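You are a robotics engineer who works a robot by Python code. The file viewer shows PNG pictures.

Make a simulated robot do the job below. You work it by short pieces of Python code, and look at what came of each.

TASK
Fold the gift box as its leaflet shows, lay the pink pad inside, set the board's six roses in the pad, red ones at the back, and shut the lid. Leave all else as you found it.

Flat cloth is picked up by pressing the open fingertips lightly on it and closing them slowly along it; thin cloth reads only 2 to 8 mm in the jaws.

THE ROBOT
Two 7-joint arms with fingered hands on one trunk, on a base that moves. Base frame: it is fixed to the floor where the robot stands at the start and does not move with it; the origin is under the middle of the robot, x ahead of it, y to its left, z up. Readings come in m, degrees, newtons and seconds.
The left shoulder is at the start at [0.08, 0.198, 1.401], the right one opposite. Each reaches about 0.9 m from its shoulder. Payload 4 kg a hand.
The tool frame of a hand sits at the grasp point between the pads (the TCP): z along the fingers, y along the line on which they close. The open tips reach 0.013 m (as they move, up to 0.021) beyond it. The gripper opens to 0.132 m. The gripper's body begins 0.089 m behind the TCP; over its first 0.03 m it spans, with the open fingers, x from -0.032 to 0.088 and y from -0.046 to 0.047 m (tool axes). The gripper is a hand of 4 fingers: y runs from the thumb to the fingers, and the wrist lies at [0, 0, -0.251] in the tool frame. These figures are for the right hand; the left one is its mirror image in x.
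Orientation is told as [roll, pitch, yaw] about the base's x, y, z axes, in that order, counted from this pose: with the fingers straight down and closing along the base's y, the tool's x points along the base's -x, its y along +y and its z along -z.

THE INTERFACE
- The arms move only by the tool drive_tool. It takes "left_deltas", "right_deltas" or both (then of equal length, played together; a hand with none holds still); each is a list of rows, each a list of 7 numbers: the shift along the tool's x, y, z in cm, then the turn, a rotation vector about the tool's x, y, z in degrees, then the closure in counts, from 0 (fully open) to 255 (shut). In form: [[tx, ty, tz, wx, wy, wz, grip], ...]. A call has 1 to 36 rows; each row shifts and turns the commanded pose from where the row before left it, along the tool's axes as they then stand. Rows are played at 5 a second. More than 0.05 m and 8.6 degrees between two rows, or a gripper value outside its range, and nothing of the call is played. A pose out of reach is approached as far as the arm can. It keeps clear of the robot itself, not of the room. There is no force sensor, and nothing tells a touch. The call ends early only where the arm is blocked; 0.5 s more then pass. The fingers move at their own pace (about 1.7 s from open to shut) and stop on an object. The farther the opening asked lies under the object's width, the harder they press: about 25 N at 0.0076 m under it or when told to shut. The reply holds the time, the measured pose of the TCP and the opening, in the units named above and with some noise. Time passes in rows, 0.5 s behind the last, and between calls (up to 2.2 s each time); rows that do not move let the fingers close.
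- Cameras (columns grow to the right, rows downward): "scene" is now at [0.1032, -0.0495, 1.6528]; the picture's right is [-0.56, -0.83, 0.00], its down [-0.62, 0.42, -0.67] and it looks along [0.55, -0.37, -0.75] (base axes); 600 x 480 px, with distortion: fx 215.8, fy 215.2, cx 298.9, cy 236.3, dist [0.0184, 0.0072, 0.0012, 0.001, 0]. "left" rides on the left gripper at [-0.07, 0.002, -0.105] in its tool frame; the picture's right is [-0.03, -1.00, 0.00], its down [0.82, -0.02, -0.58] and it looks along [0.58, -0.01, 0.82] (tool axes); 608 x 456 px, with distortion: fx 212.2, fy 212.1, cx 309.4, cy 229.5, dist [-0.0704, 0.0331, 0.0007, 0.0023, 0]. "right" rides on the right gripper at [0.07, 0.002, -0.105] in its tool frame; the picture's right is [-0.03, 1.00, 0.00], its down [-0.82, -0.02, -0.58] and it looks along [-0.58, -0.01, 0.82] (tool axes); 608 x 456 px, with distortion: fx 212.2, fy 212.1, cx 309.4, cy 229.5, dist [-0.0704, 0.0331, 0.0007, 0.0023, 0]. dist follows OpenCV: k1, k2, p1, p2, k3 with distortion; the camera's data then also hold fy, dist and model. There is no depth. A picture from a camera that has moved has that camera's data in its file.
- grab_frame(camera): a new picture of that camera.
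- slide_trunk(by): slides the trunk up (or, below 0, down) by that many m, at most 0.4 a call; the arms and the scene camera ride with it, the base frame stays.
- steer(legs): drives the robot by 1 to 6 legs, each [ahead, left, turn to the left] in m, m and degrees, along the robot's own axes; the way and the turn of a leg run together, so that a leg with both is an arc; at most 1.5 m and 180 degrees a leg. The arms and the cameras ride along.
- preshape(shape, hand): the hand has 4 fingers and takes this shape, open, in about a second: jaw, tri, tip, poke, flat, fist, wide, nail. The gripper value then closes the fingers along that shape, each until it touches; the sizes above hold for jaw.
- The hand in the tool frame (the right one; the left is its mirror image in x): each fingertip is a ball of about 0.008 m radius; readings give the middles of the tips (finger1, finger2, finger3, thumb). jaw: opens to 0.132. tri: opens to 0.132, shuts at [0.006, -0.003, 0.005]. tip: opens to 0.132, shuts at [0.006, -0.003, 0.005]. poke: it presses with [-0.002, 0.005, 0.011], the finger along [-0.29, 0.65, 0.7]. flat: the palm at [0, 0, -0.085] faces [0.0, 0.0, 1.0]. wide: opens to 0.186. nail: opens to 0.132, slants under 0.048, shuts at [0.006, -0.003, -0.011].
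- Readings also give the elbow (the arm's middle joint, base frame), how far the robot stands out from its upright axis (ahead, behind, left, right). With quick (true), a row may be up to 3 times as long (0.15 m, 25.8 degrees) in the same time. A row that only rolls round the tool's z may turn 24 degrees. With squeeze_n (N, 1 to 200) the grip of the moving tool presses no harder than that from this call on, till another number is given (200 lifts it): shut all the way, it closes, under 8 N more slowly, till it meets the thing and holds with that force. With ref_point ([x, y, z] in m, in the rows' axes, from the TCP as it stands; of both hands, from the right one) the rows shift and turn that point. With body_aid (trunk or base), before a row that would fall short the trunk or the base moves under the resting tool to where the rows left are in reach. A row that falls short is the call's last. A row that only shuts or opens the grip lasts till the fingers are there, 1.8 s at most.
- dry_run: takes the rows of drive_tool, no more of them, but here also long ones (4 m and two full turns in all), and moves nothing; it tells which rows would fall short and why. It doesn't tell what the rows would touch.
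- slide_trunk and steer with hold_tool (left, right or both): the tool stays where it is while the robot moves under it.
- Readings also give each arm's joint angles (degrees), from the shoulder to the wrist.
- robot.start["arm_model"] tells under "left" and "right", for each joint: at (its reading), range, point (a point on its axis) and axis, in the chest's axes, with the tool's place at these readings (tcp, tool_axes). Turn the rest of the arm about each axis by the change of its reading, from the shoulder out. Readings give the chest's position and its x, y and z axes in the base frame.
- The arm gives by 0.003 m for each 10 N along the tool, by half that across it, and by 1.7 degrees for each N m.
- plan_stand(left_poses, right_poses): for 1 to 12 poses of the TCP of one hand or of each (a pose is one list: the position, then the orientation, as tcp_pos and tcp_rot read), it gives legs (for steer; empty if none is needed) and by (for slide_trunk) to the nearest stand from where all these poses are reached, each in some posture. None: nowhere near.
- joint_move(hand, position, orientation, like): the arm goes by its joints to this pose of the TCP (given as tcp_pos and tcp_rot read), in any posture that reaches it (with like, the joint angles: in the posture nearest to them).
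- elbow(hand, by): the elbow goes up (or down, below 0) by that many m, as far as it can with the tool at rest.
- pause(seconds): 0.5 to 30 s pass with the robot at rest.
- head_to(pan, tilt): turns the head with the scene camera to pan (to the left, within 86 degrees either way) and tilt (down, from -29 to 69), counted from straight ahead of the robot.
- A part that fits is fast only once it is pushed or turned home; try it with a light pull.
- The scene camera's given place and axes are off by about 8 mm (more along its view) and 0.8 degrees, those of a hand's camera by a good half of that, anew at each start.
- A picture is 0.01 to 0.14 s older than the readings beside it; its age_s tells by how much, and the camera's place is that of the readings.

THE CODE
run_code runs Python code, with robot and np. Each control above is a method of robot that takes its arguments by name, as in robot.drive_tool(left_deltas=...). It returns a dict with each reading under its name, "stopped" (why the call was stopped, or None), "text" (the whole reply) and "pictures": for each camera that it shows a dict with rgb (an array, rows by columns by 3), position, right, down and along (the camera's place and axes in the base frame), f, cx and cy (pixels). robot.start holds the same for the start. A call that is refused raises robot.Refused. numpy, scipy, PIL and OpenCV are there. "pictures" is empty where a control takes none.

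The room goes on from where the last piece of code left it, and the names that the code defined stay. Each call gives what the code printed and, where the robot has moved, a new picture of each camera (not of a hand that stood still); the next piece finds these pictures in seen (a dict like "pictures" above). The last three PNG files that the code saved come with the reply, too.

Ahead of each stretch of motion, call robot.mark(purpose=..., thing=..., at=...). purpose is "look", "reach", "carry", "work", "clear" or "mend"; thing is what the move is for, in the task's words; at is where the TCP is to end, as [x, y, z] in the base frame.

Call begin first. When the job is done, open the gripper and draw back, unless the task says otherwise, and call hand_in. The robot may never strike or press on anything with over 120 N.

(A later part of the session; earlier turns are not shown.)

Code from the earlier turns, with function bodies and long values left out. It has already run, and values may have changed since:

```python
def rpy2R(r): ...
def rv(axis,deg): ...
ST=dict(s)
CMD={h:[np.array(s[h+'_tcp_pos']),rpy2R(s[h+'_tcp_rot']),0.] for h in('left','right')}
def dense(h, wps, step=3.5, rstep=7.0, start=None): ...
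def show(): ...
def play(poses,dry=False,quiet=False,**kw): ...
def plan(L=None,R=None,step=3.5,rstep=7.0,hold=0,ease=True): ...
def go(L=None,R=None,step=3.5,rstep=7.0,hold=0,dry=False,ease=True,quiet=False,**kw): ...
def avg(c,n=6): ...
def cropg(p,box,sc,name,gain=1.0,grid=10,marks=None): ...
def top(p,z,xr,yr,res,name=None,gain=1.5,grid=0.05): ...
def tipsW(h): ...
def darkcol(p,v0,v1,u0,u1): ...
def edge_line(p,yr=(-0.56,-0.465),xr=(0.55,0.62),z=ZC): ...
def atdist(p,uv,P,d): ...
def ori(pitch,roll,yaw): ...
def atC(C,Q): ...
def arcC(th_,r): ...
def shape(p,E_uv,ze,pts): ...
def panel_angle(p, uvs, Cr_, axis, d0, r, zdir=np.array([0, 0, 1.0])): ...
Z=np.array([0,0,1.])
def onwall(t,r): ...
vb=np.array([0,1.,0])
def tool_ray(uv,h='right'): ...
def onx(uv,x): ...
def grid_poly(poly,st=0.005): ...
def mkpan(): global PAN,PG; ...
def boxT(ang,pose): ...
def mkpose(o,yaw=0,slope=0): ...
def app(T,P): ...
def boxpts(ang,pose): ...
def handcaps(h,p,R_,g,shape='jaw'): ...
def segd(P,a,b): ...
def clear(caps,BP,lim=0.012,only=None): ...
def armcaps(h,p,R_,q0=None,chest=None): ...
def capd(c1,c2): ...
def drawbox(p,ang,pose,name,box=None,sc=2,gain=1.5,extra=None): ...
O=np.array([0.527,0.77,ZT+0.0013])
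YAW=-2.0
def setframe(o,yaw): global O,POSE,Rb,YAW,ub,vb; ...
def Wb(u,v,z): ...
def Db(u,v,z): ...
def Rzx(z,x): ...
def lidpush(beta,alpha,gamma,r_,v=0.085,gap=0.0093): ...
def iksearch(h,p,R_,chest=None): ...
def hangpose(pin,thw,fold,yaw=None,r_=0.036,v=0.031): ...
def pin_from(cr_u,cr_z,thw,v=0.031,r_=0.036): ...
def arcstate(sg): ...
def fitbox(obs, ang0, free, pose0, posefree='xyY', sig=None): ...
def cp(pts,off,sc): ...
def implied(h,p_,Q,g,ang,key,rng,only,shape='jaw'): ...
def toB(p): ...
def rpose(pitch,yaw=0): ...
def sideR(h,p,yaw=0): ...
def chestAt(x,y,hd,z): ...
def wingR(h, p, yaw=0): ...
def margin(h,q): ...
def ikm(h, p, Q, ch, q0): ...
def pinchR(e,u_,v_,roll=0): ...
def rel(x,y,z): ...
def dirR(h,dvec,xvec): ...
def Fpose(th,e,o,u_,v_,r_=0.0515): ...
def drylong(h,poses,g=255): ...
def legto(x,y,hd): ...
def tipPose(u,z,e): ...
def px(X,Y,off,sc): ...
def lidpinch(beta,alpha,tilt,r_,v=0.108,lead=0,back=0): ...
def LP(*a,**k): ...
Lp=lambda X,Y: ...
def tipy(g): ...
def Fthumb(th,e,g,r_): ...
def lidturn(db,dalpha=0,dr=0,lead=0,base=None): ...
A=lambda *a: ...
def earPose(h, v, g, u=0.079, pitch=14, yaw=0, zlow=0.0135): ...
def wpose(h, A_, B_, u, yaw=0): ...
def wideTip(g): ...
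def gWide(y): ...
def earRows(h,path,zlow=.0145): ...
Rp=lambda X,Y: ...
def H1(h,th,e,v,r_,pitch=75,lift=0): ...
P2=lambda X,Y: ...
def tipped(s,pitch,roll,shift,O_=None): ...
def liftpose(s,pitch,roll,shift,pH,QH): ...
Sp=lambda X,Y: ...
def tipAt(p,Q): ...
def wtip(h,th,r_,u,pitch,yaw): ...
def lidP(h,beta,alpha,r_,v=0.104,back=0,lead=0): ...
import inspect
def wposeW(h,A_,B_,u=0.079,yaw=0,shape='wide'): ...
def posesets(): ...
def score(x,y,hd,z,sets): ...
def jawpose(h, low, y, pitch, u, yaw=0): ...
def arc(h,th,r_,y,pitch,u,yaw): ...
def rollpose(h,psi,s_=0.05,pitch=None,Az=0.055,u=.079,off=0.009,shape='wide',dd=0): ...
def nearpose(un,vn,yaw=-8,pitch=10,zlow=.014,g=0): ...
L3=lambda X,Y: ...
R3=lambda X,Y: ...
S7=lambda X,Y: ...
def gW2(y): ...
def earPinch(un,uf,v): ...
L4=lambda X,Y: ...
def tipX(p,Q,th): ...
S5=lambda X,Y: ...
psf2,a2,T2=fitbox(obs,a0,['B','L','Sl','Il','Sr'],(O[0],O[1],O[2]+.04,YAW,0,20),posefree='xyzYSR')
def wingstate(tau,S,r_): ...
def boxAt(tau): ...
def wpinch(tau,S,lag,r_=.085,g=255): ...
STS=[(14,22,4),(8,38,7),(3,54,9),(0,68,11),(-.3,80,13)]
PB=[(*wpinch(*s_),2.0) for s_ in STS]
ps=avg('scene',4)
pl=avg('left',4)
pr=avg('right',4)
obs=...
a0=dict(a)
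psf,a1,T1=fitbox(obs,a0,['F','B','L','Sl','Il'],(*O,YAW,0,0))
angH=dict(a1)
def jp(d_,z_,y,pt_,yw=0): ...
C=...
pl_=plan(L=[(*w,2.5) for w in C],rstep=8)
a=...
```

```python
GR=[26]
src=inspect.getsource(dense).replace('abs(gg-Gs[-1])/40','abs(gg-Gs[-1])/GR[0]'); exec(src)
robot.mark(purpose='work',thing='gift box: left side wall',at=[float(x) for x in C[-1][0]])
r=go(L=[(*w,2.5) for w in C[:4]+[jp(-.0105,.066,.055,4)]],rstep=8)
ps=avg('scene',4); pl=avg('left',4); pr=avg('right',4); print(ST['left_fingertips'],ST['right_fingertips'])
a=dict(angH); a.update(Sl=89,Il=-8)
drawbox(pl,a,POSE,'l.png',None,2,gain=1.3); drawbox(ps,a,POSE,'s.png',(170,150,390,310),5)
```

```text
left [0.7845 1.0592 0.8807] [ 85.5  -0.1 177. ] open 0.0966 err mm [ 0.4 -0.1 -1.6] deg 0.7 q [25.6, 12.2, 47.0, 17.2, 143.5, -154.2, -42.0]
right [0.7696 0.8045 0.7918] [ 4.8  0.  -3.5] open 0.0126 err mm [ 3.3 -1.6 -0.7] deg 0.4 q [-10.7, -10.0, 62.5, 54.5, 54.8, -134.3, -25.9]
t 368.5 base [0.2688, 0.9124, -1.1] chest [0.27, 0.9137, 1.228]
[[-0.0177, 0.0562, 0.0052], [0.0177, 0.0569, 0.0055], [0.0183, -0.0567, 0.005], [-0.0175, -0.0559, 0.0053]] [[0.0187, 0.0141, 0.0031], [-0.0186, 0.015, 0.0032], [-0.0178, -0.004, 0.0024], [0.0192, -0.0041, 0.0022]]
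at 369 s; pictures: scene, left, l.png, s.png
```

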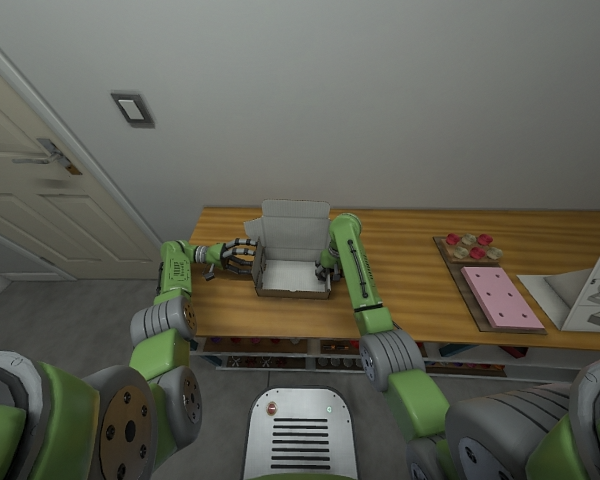

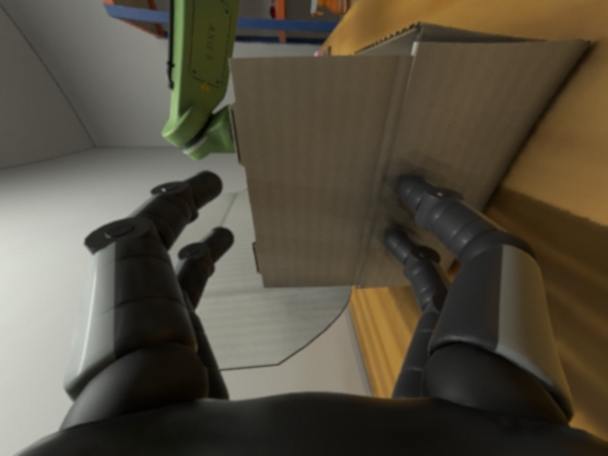

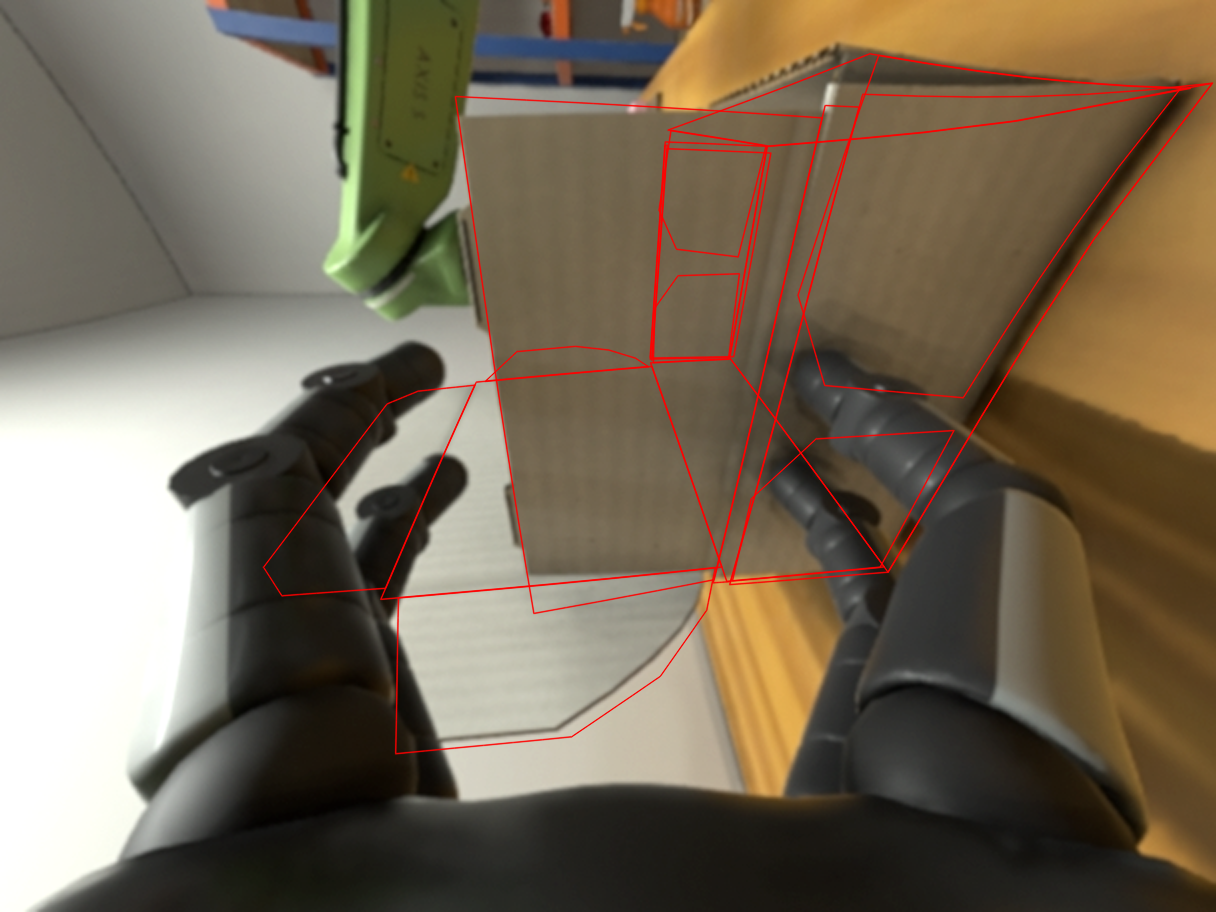

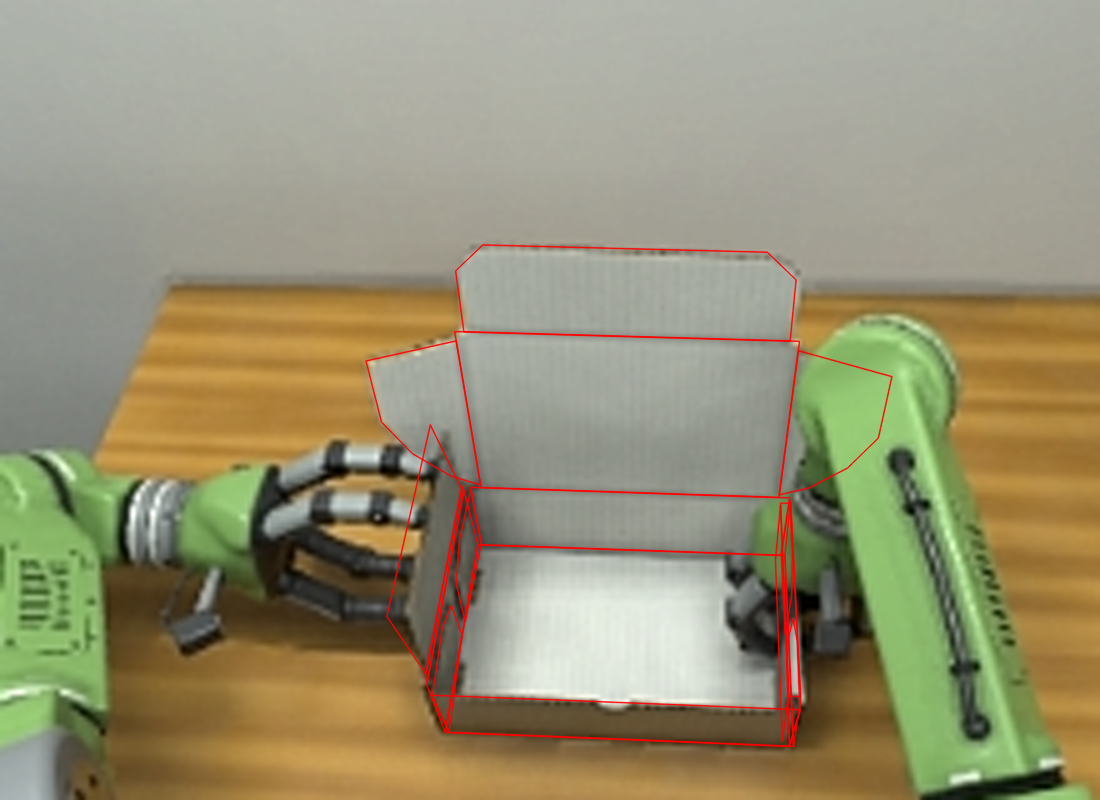

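```python
h='left'
W0=[(*jp(-.010,.063,.054,-5),2.0),(*jp(-.0095,.057,.042,-4),2.0),(*jp(-.009,.055,.0375,2),2.0)]
W1=[rollpose(h,x) for x in(15,30,45,60,75,90)]+[rollpose(h,105,pitch=72),rollpose(h,120,pitch=79)]
robot.mark(purpose='work',thing='gift box: roll the left inner panel over the ears',at=[float(x) for x in W1[-1][0]])
pl_=plan(L=W0+W1,step=2.0,rstep=7); play(pl_,dry=True)
r=play(pl_)
ps=avg('scene',4); pl=avg('left',4); pr=avg('right',4); print(ST['left_fingertips'])
a=dict(angH); a.update(Sl=90,Rl=60,Il=60)
drawbox(pl,a,POSE,'l.png',None,2,gain=1.1); drawbox(ps,a,POSE,'s.png',(190,160,410,320),5)
```

```text
every row is in reach
left fingertips at the last pose, as now bent (base frame): [[0.761, 0.971, 0.824], [0.797, 0.968, 0.824], [0.803, 1.08, 0.803], [0.767, 1.081, 0.803]]
left [0.7818 1.0293 0.8186] [ 10.   -0.4 176.7] open 0.0371 err mm [-0.2  3.3 -0.8] deg 1.1 q [-3.5, -5.9, 58.7, 60.0, 70.4, -147.3, -24.6]
right [0.7687 0.8021 0.7933] [ 4.4  0.  -3.6] open 0.0126 err mm [ 2.4 -4.   0.8] deg 0.7 q [-10.5, -11.2, 66.6, 51.3, 54.2, -134.0, -26.3]
t 372.2 base [0.2688, 0.9125, -1.1] chest [0.2697, 0.9135, 1.2218]
[[-0.0186, 0.0171, 0.0014], [0.0176, 0.0165, -0.0002], [0.0182, -0.023, 0.0027], [-0.0182, -0.0238, 0.0035]]
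at 372 s; pictures: scene, left, l.png, s.png
```

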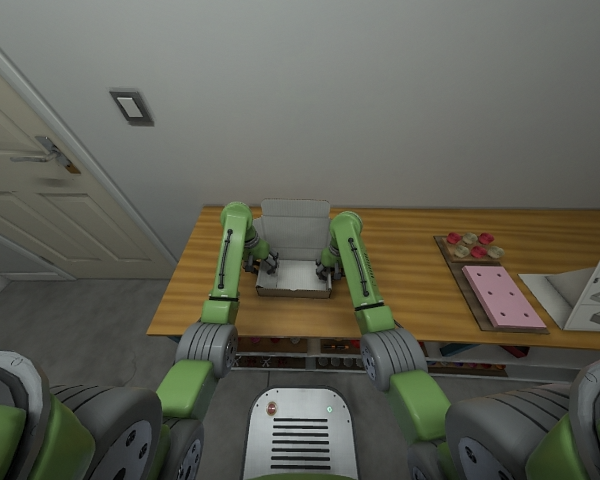

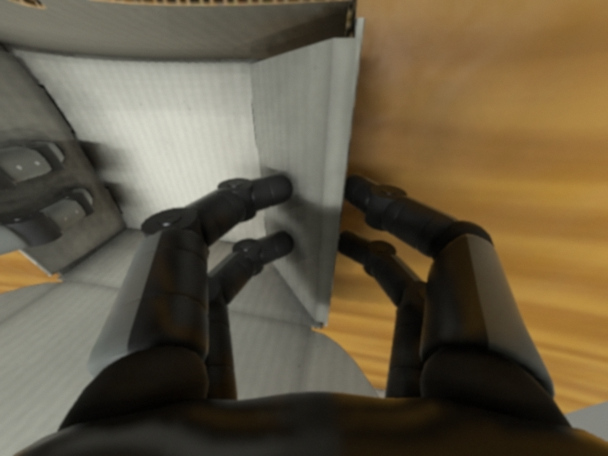

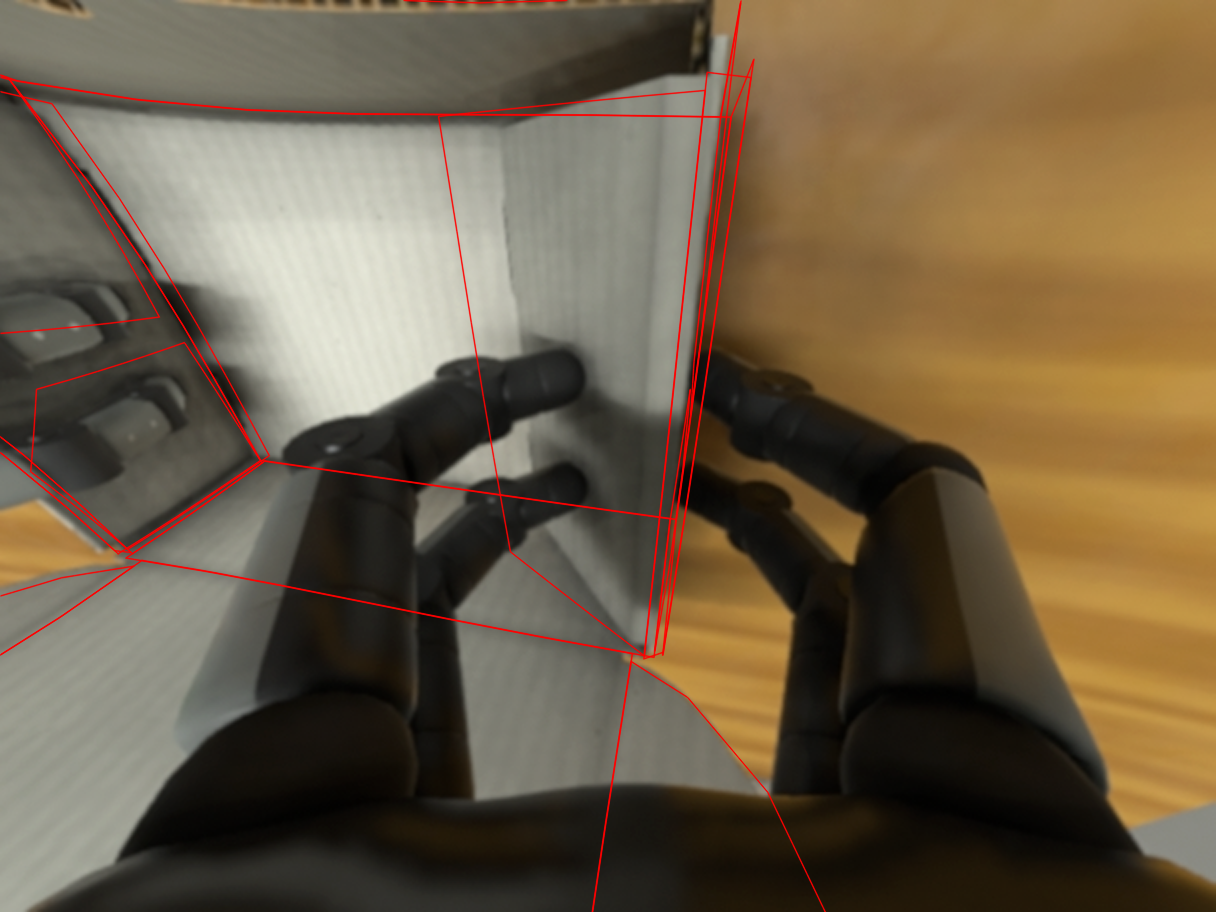

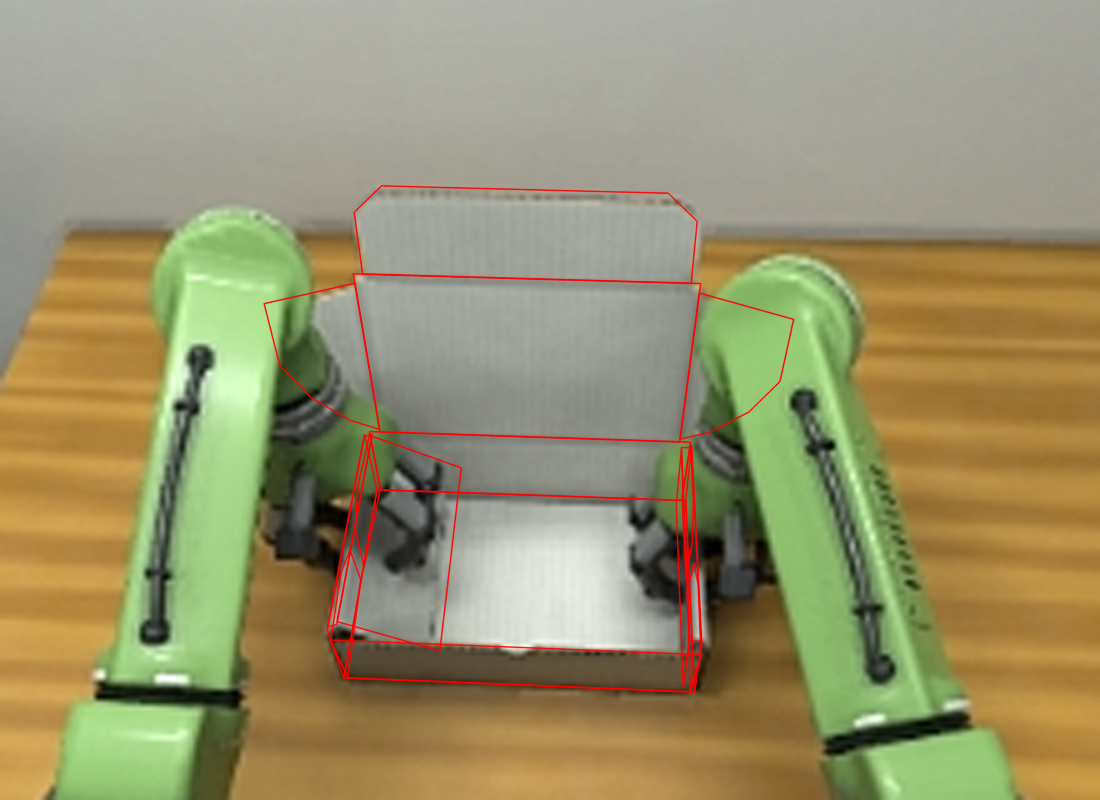

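```python
print([toB(t).round(4) for t in tipsW('left')],CMD['left'][2])
W2=[wposeW(h,(-.009,.043),(.029,.047),.079)[:2]+(215,),wposeW(h,(-.009,.035),(.023,.038),.079)[:2]+(228,),wposeW(h,(-.009,.030),(.0165,.0322),.079)[:2]+(245,)]
W2=[(*w,1.0) for w in W2]+[(None,None,255)]
robot.mark(purpose='work',thing='gift box: lock the left inner panel',at=[float(x) for x in W2[-2][0]])
r=go(L=W2,hold=3)
ps=avg('scene',4); pl=avg('left',4); pr=avg('right',4); print(ST['left_fingertips'],ST['right_fingertips'])
cropg(pl,(0,0,440,380),3,'l.png',1.2,grid=1000); cropg(pr,(200,0,608,380),3,'r.png',1.4,grid=1000); cropg(ps,(205,180,385,310),6,'s.png',1.5,grid=1000)
```

```text
[array([0.06  , 0.0864, 0.0592]), array([0.0962, 0.0874, 0.0604]), array([0.0966, 0.1258, 0.0507]), array([0.0602, 0.1263, 0.05  ])] 185.5412903572839
left [0.7842 1.0398 0.8097] [  4.3   0.7 176.7] open 0.0277 err mm [ 1.  -4.5 12.5] deg 1.0 q [-4.9, -4.6, 55.2, 62.0, 63.2, -145.7, -26.8]
right [0.7666 0.803  0.7945] [ 4.8  0.  -3.6] open 0.0125 err mm [ 0.3 -3.1  2. ] deg 0.5 q [-10.7, -10.8, 66.1, 51.1, 54.1, -133.4, -26.3]
t 373.9 base [0.2687, 0.9124, -1.1] chest [0.2654, 0.9102, 1.222]
[[-0.0181, 0.0122, -0.0008], [0.0189, 0.0127, 0.0009], [0.0183, -0.014, 0.0009], [-0.0182, -0.0144, 0.001]] [[0.0179, 0.0154, 0.0029], [-0.0183, 0.0147, 0.0012], [-0.0178, -0.004, 0.0024], [0.019, -0.004, 0.0022]]
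at 374 s; pictures: scene, left, l.png, r.png, s.png
```

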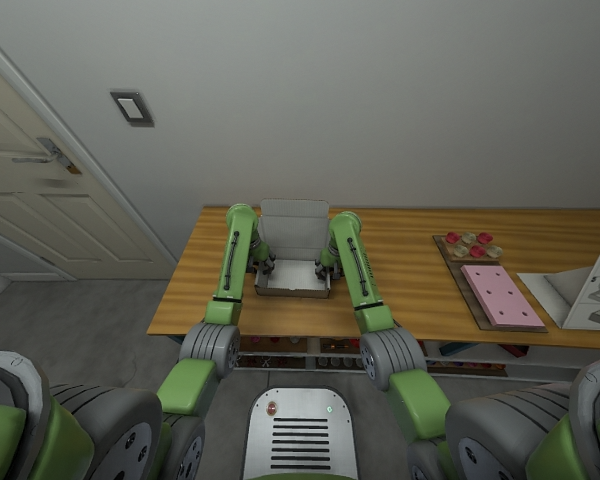

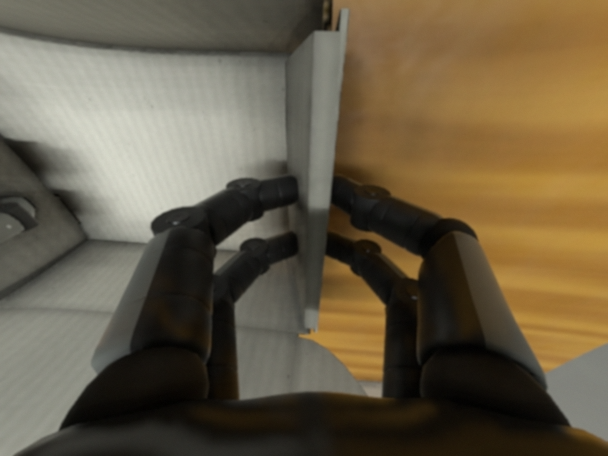

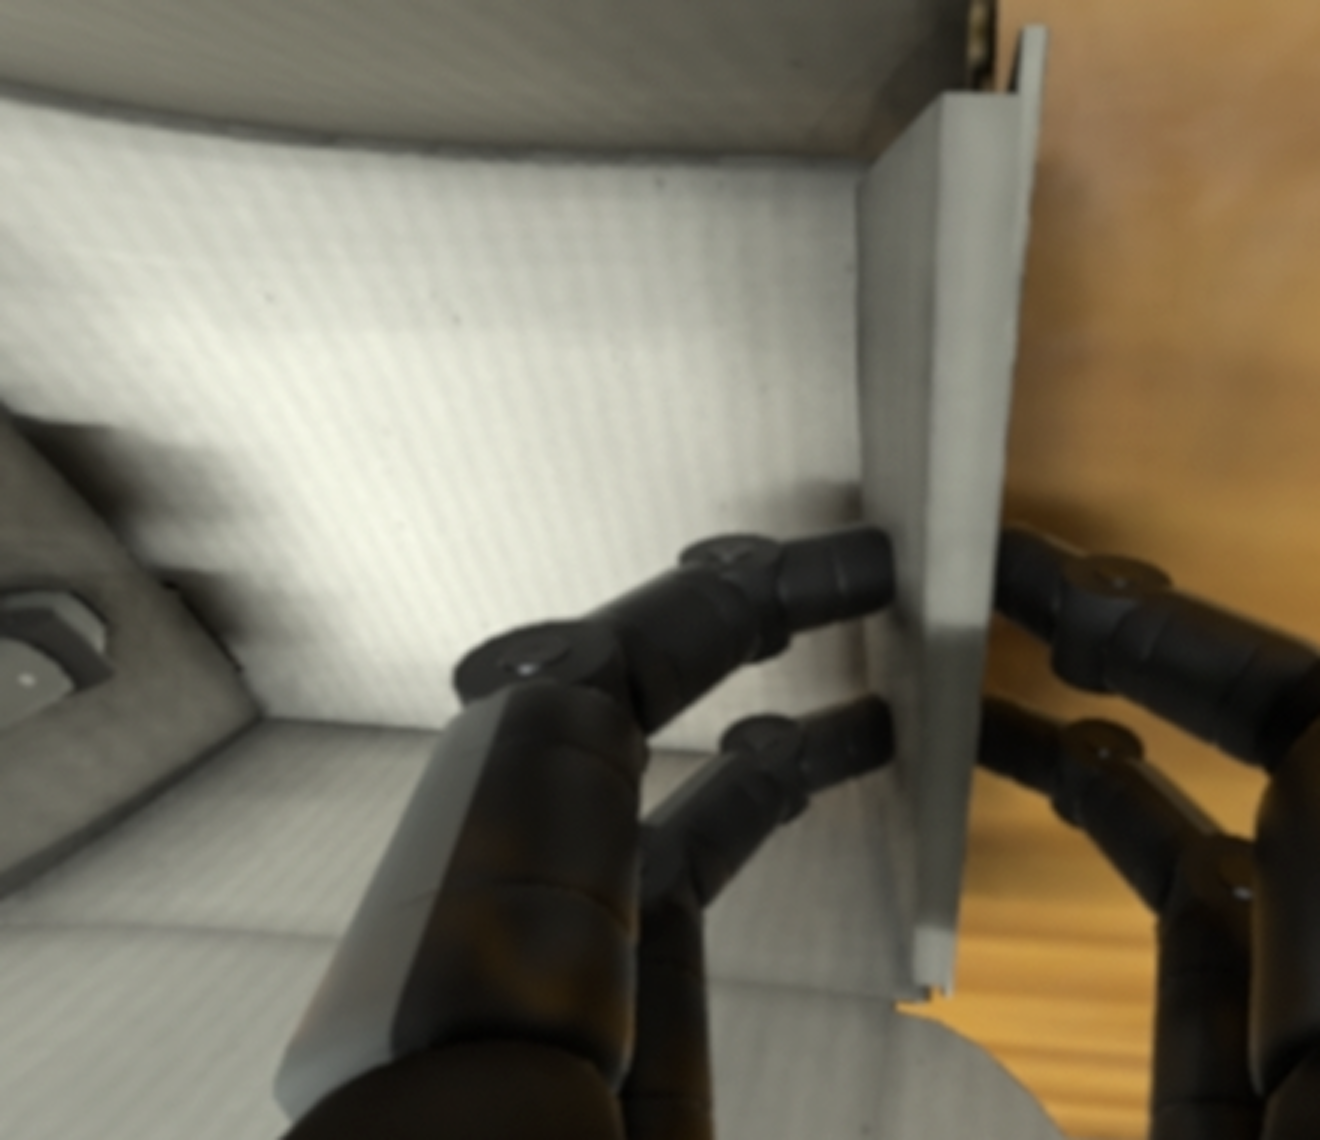

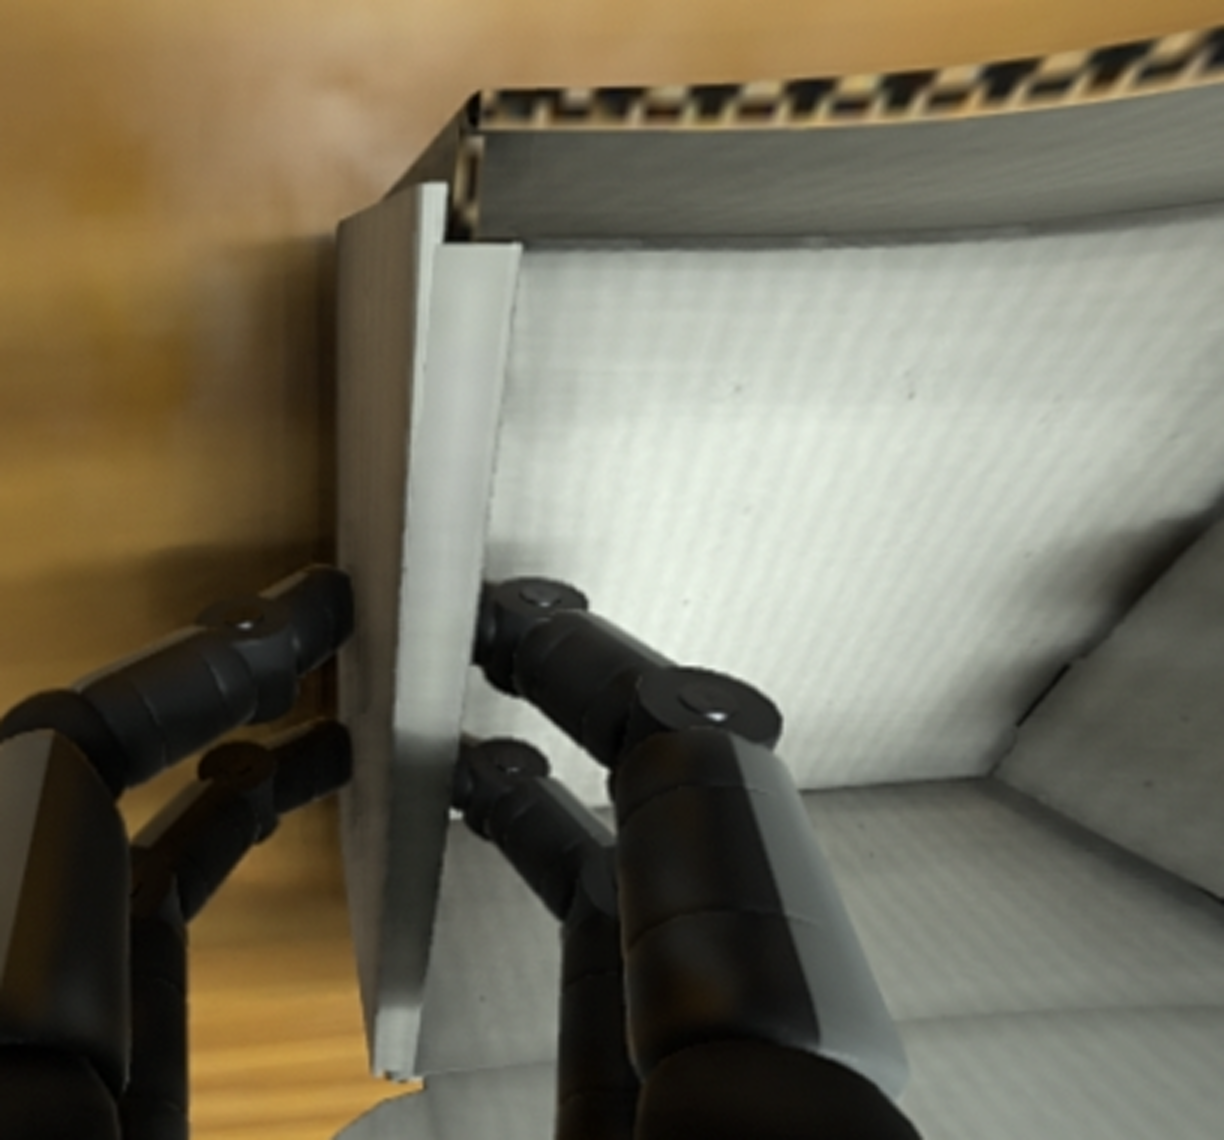

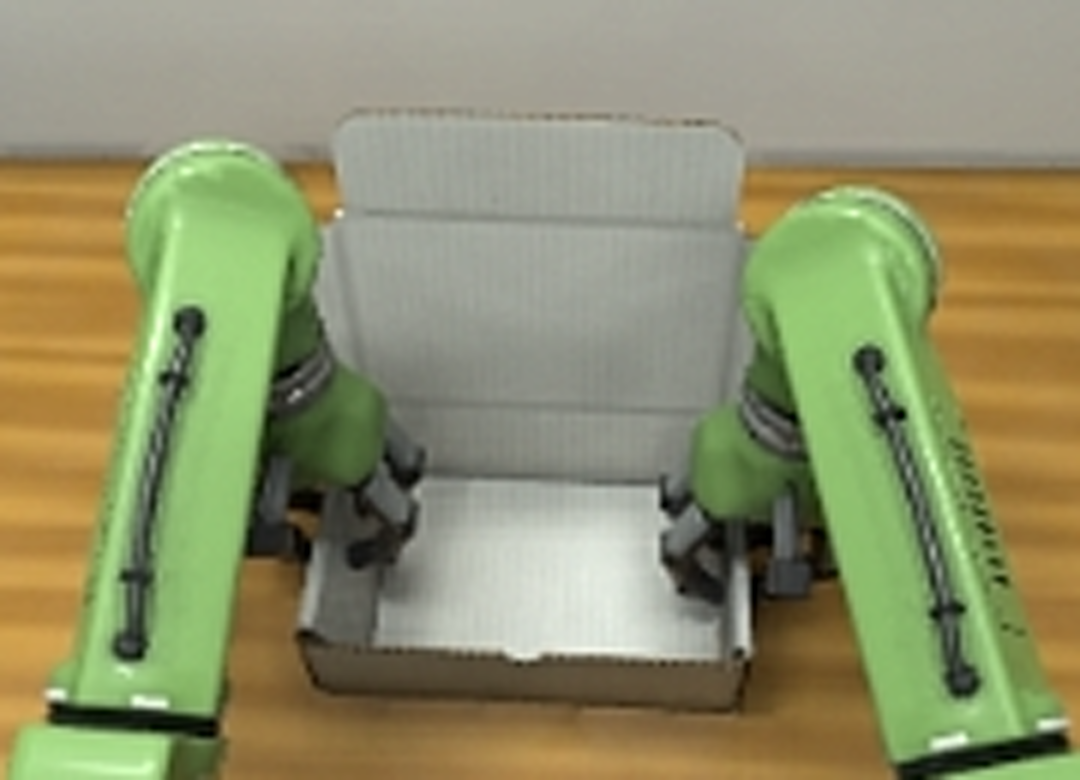

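```python
p,Q,g=CMD['left']
robot.mark(purpose='work',thing='gift box: lock the left inner panel',at=[float(x) for x in p+.014*Z])
r=go(L=[(p+.0135*Z-.002*vb,Q,255,.7)],hold=2)
pl=avg('left',4); pr=avg('right',4); print(ST['left_fingertips'],ST['right_fingertips']); print([toB(t).round(4) for t in tipsW('left')])
cropg(pl,(0,0,440,380),3,'l.png',1.2,grid=1000); cropg(pr,(400,60,608,380),4,'r.png',1.4,grid=1000)
```

```text
left [0.784  1.0399 0.8122] [  4.2  -0.  177. ] open 0.0267 err mm [ 1.  -2.5  1.5] deg 0.9 q [-5.2, -5.4, 57.0, 61.2, 64.0, -147.0, -25.3]
right [0.7685 0.8046 0.793 ] [ 4.7  0.2 -3.5] open 0.0125 err mm [ 2.2 -1.5  0.5] deg 0.5 q [-10.7, -11.2, 66.6, 51.3, 54.3, -133.9, -26.2]
t 374.8 base [0.2689, 0.9125, -1.1] chest [0.2701, 0.9116, 1.2205]
[[-0.0178, 0.0118, 0.0004], [0.0189, 0.0127, 0.0009], [0.0183, -0.0138, 0.0013], [-0.0181, -0.0141, 0.0016]] [[0.0179, 0.0154, 0.0029], [-0.0183, 0.0147, 0.0012], [-0.0178, -0.004, 0.0024], [0.019, -0.004, 0.0022]]
[array([0.0624, 0.1023, 0.0516]), array([0.0991, 0.1017, 0.0511]), array([0.0983, 0.1281, 0.0488]), array([0.0619, 0.1281, 0.0485])]
at 376 s; pictures: scene, l.png, r.png
```

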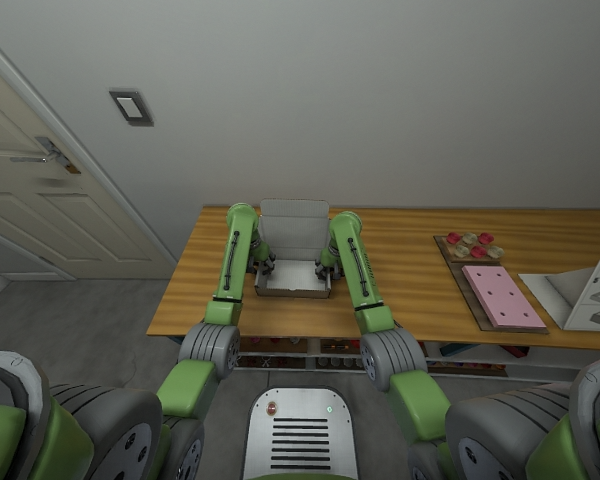

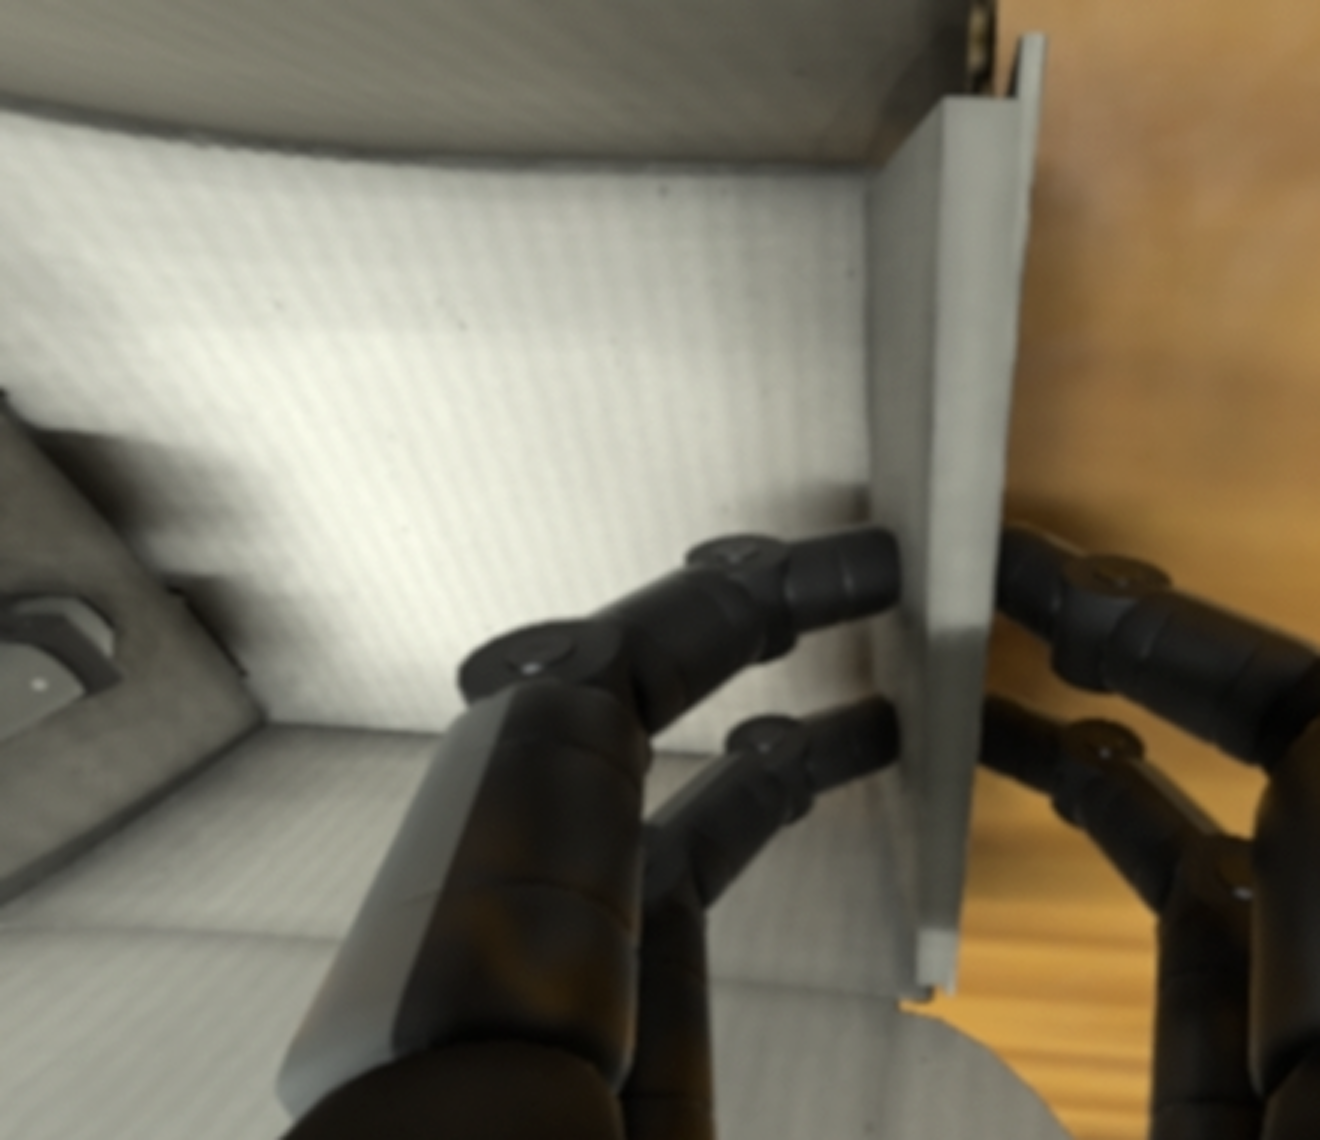

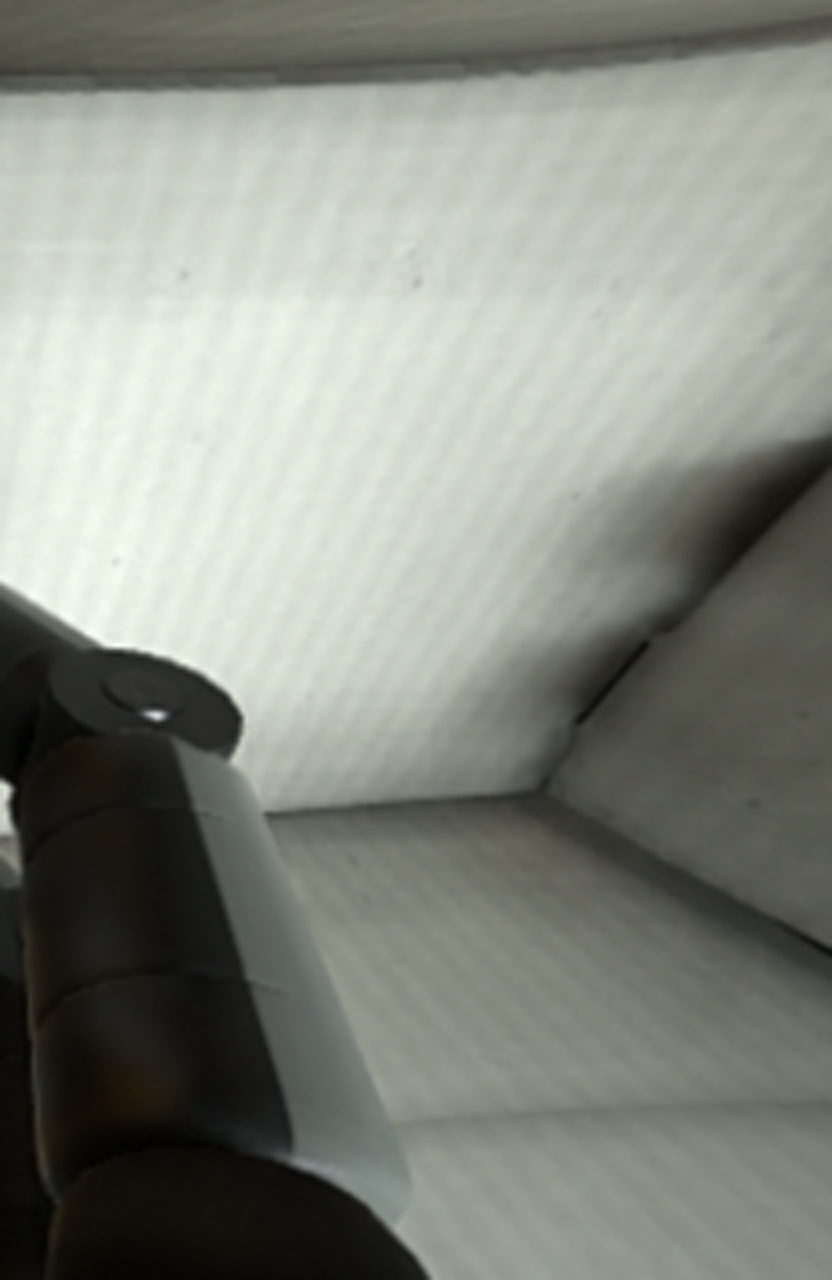

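```python
Q=wingR('left',85,0)
def ctr(v_,z_): return Wb(.079,v_,z_)-Q[:,2]*.004
robot.mark(purpose='work',thing='gift box: lock the left inner panel',at=[float(x) for x in ctr(.116,.021)])
r=go(L=[(ctr(.111,.0495),Q,214,.4)],hold=1,quiet=True); print([toB(t).round(4) for t in tipsW('left')])
r=go(L=[(ctr(.110,.021),Q,214,1.2)],quiet=True); print([toB(t).round(4) for t in tipsW('left')]); show()
r=go(L=[(ctr(.1165,.021),Q,255,.25)],hold=3)
ps=avg('scene',4); pl=avg('left',4); pr=avg('right',4); print(ST['left_fingertips'],ST['right_fingertips']); print([toB(t).round(4) for t in tipsW('left')])
cropg(pl,(0,0,440,380),3,'l.png',1.2,grid=1000); cropg(pr,(400,60,608,380),4,'r.png',1.4,grid=1000)
```

```text
[array([0.0593, 0.0991, 0.0526]), array([0.096 , 0.098 , 0.0529]), array([0.0945, 0.1281, 0.0491]), array([0.059 , 0.1286, 0.0479])]
[array([0.0609, 0.0967, 0.0274]), array([0.0976, 0.0963, 0.0288]), array([0.0975, 0.1277, 0.0251]), array([0.0619, 0.1278, 0.025 ])]
left [0.7834 1.0365 0.7888] [  3.9   0.2 177. ] open 0.0311 err mm [0.7 0.5 2.7] deg 1.2 q [-5.9, -4.3, 52.0, 62.6, 59.4, -141.8, -29.2]
right [0.7672 0.8033 0.7924] [ 4.5  0.1 -3.5] open 0.0125 err mm [ 0.9 -2.8 -0.1] deg 0.6 q [-10.7, -11.1, 66.4, 51.2, 54.1, -133.8, -26.3]
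t 378.0 base [0.2688, 0.9124, -1.1] chest [0.2687, 0.9129, 1.2223]
left [0.7826 1.0412 0.7841] [  3.9  -0.1 177.1] open 0.0182 err mm [-0.5 -1.3 -2. ] deg 1.3 q [-5.3, -4.5, 51.6, 63.0, 59.3, -141.4, -30.0]
right [0.7689 0.8028 0.7931] [ 4.5  0.1 -3.5] open 0.0125 err mm [ 2.6 -3.3  0.6] deg 0.6 q [-10.7, -11.2, 66.6, 51.3, 54.2, -133.9, -26.3]
t 379.6 base [0.2688, 0.9124, -1.1] chest [0.2693, 0.9113, 1.2204]
[[-0.0183, 0.0083, 0.0011], [0.0186, 0.0081, 0.0012], [0.0173, -0.0111, 0.0018], [-0.0168, -0.0112, 0.0017]] [[0.0177, 0.0146, 0.0029], [-0.0181, 0.0139, 0.0018], [-0.0182, -0.0048, 0.0028], [0.0176, -0.0051, 0.0021]]
[array([0.0604, 0.107 , 0.0225]), array([0.0973, 0.1075, 0.0223]), array([0.0958, 0.1266, 0.0204]), array([0.0617, 0.1264, 0.0206])]
at 380 s; pictures: scene, left, l.png, r.png
```

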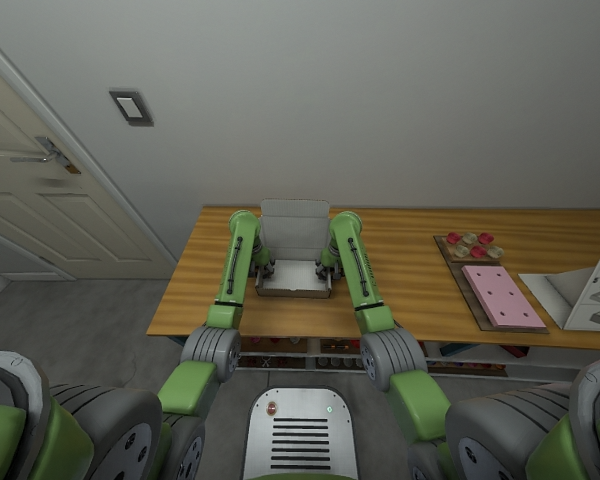

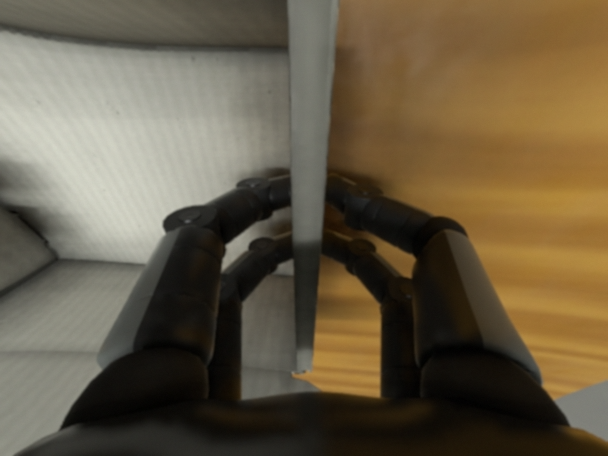

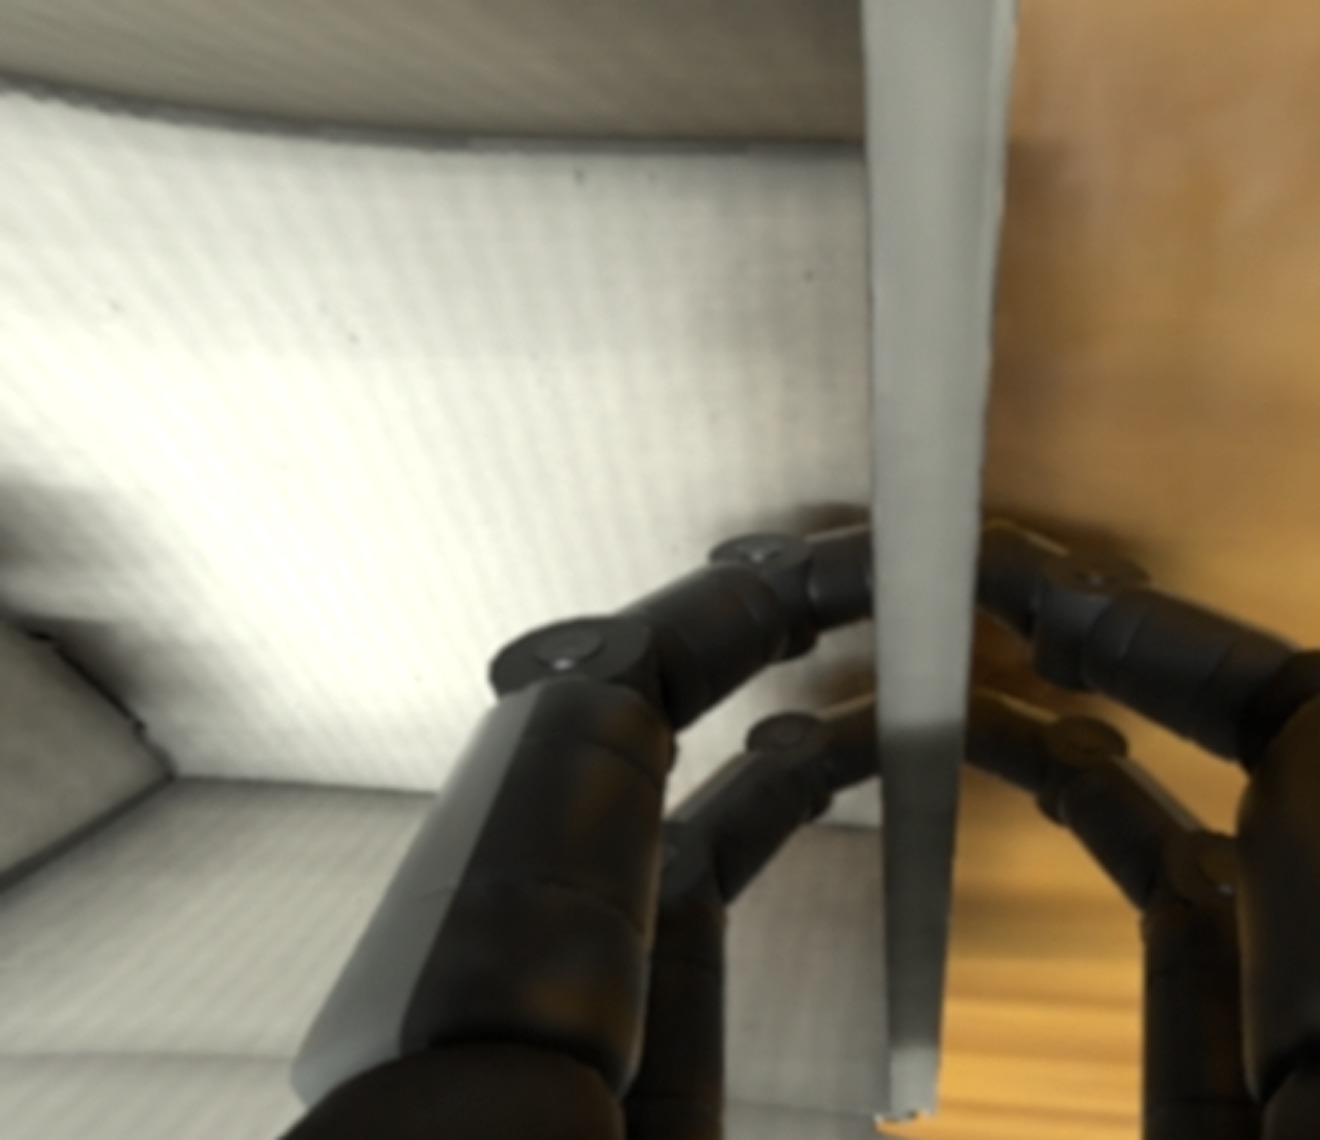

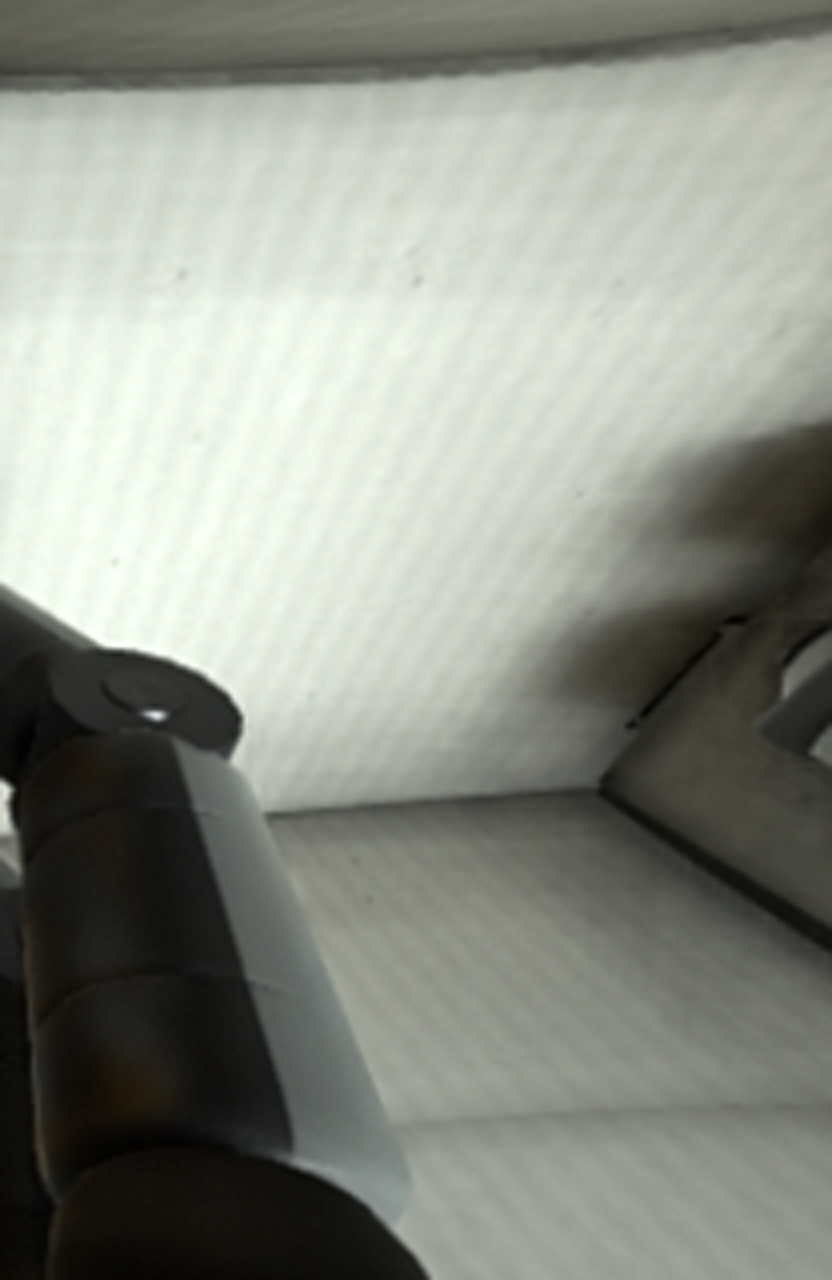

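```python
ps=avg('scene',8)
top(ps,0.80,(0.52,1.02),(0.08,0.48),0.0005,'t.png',1.6)
def downR(tilt=0,roll=0,az=0):
    # fingers down, leaning forward by tilt toward azimuth az; roll=0: closing along y, right hand's camera to the front (-x)
    a=np.radians(tilt); Q=rv(Z,roll)@rpy2R([0,0,0]); return rv(rv(Z,az)@A(0,-1,0),tilt)@Q
print(downR(15)[:,2].round(2),downR(0)[:,0])
q0=np.array(ST['right_joint angles'])
for yr in(.62,.55,.48):
  for z in(1.22,1.30):
    ch=chestAt(.285,yr,-2,z); out=[]
    for P,t in(((.93,.18,.83),0),((.93,.18,.83),15),((.93,.18,.92),15),((.86,.29,.83),0),((.70,.235,.79),0),((.81,.69,.81),0),((.81,.69,.81),15),((.81,.69,.93),15),((.74,.69,.81),15)):
        q,e=ikm('right',A(*P),downR(t),ch,q0); m=margin('right',q); out.append((round(float(m.min()-3*e)),int(m.argmin())+1))
    print(yr,z,out)
```

```text
[ 0.26  0.   -0.97] [-1.  0.  0.]
0.62 1.22 [(25, 4), (26, 4), (28, 4), (30, 4), (25, 3), (25, 4), (41, 3), (25, 6), (30, 3)]
0.62 1.3 [(-9, 3), (26, 4), (26, 4), (34, 4), (32, 3), (27, 4), (56, 3), (33, 3), (38, 3)]
0.55 1.22 [(25, 4), (33, 4), (32, 4), (31, 4), (23, 6), (25, 4), (33, 4), (29, 6), (35, 3)]
0.55 1.3 [(25, 4), (35, 4), (32, 4), (40, 4), (32, 3), (25, 4), (46, 4), (35, 4), (43, 4)]
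0.48 1.22 [(25, 4), (38, 4), (34, 4), (31, 4), (22, 6), (25, 4), (25, 4), (28, 4), (35, 4)]
0.48 1.3 [(26, 4), (42, 4), (38, 4), (41, 4), (35, 3), (2, 3), (31, 4), (25, 4), (33, 4)]
at 380 s; pictures: t.png
```

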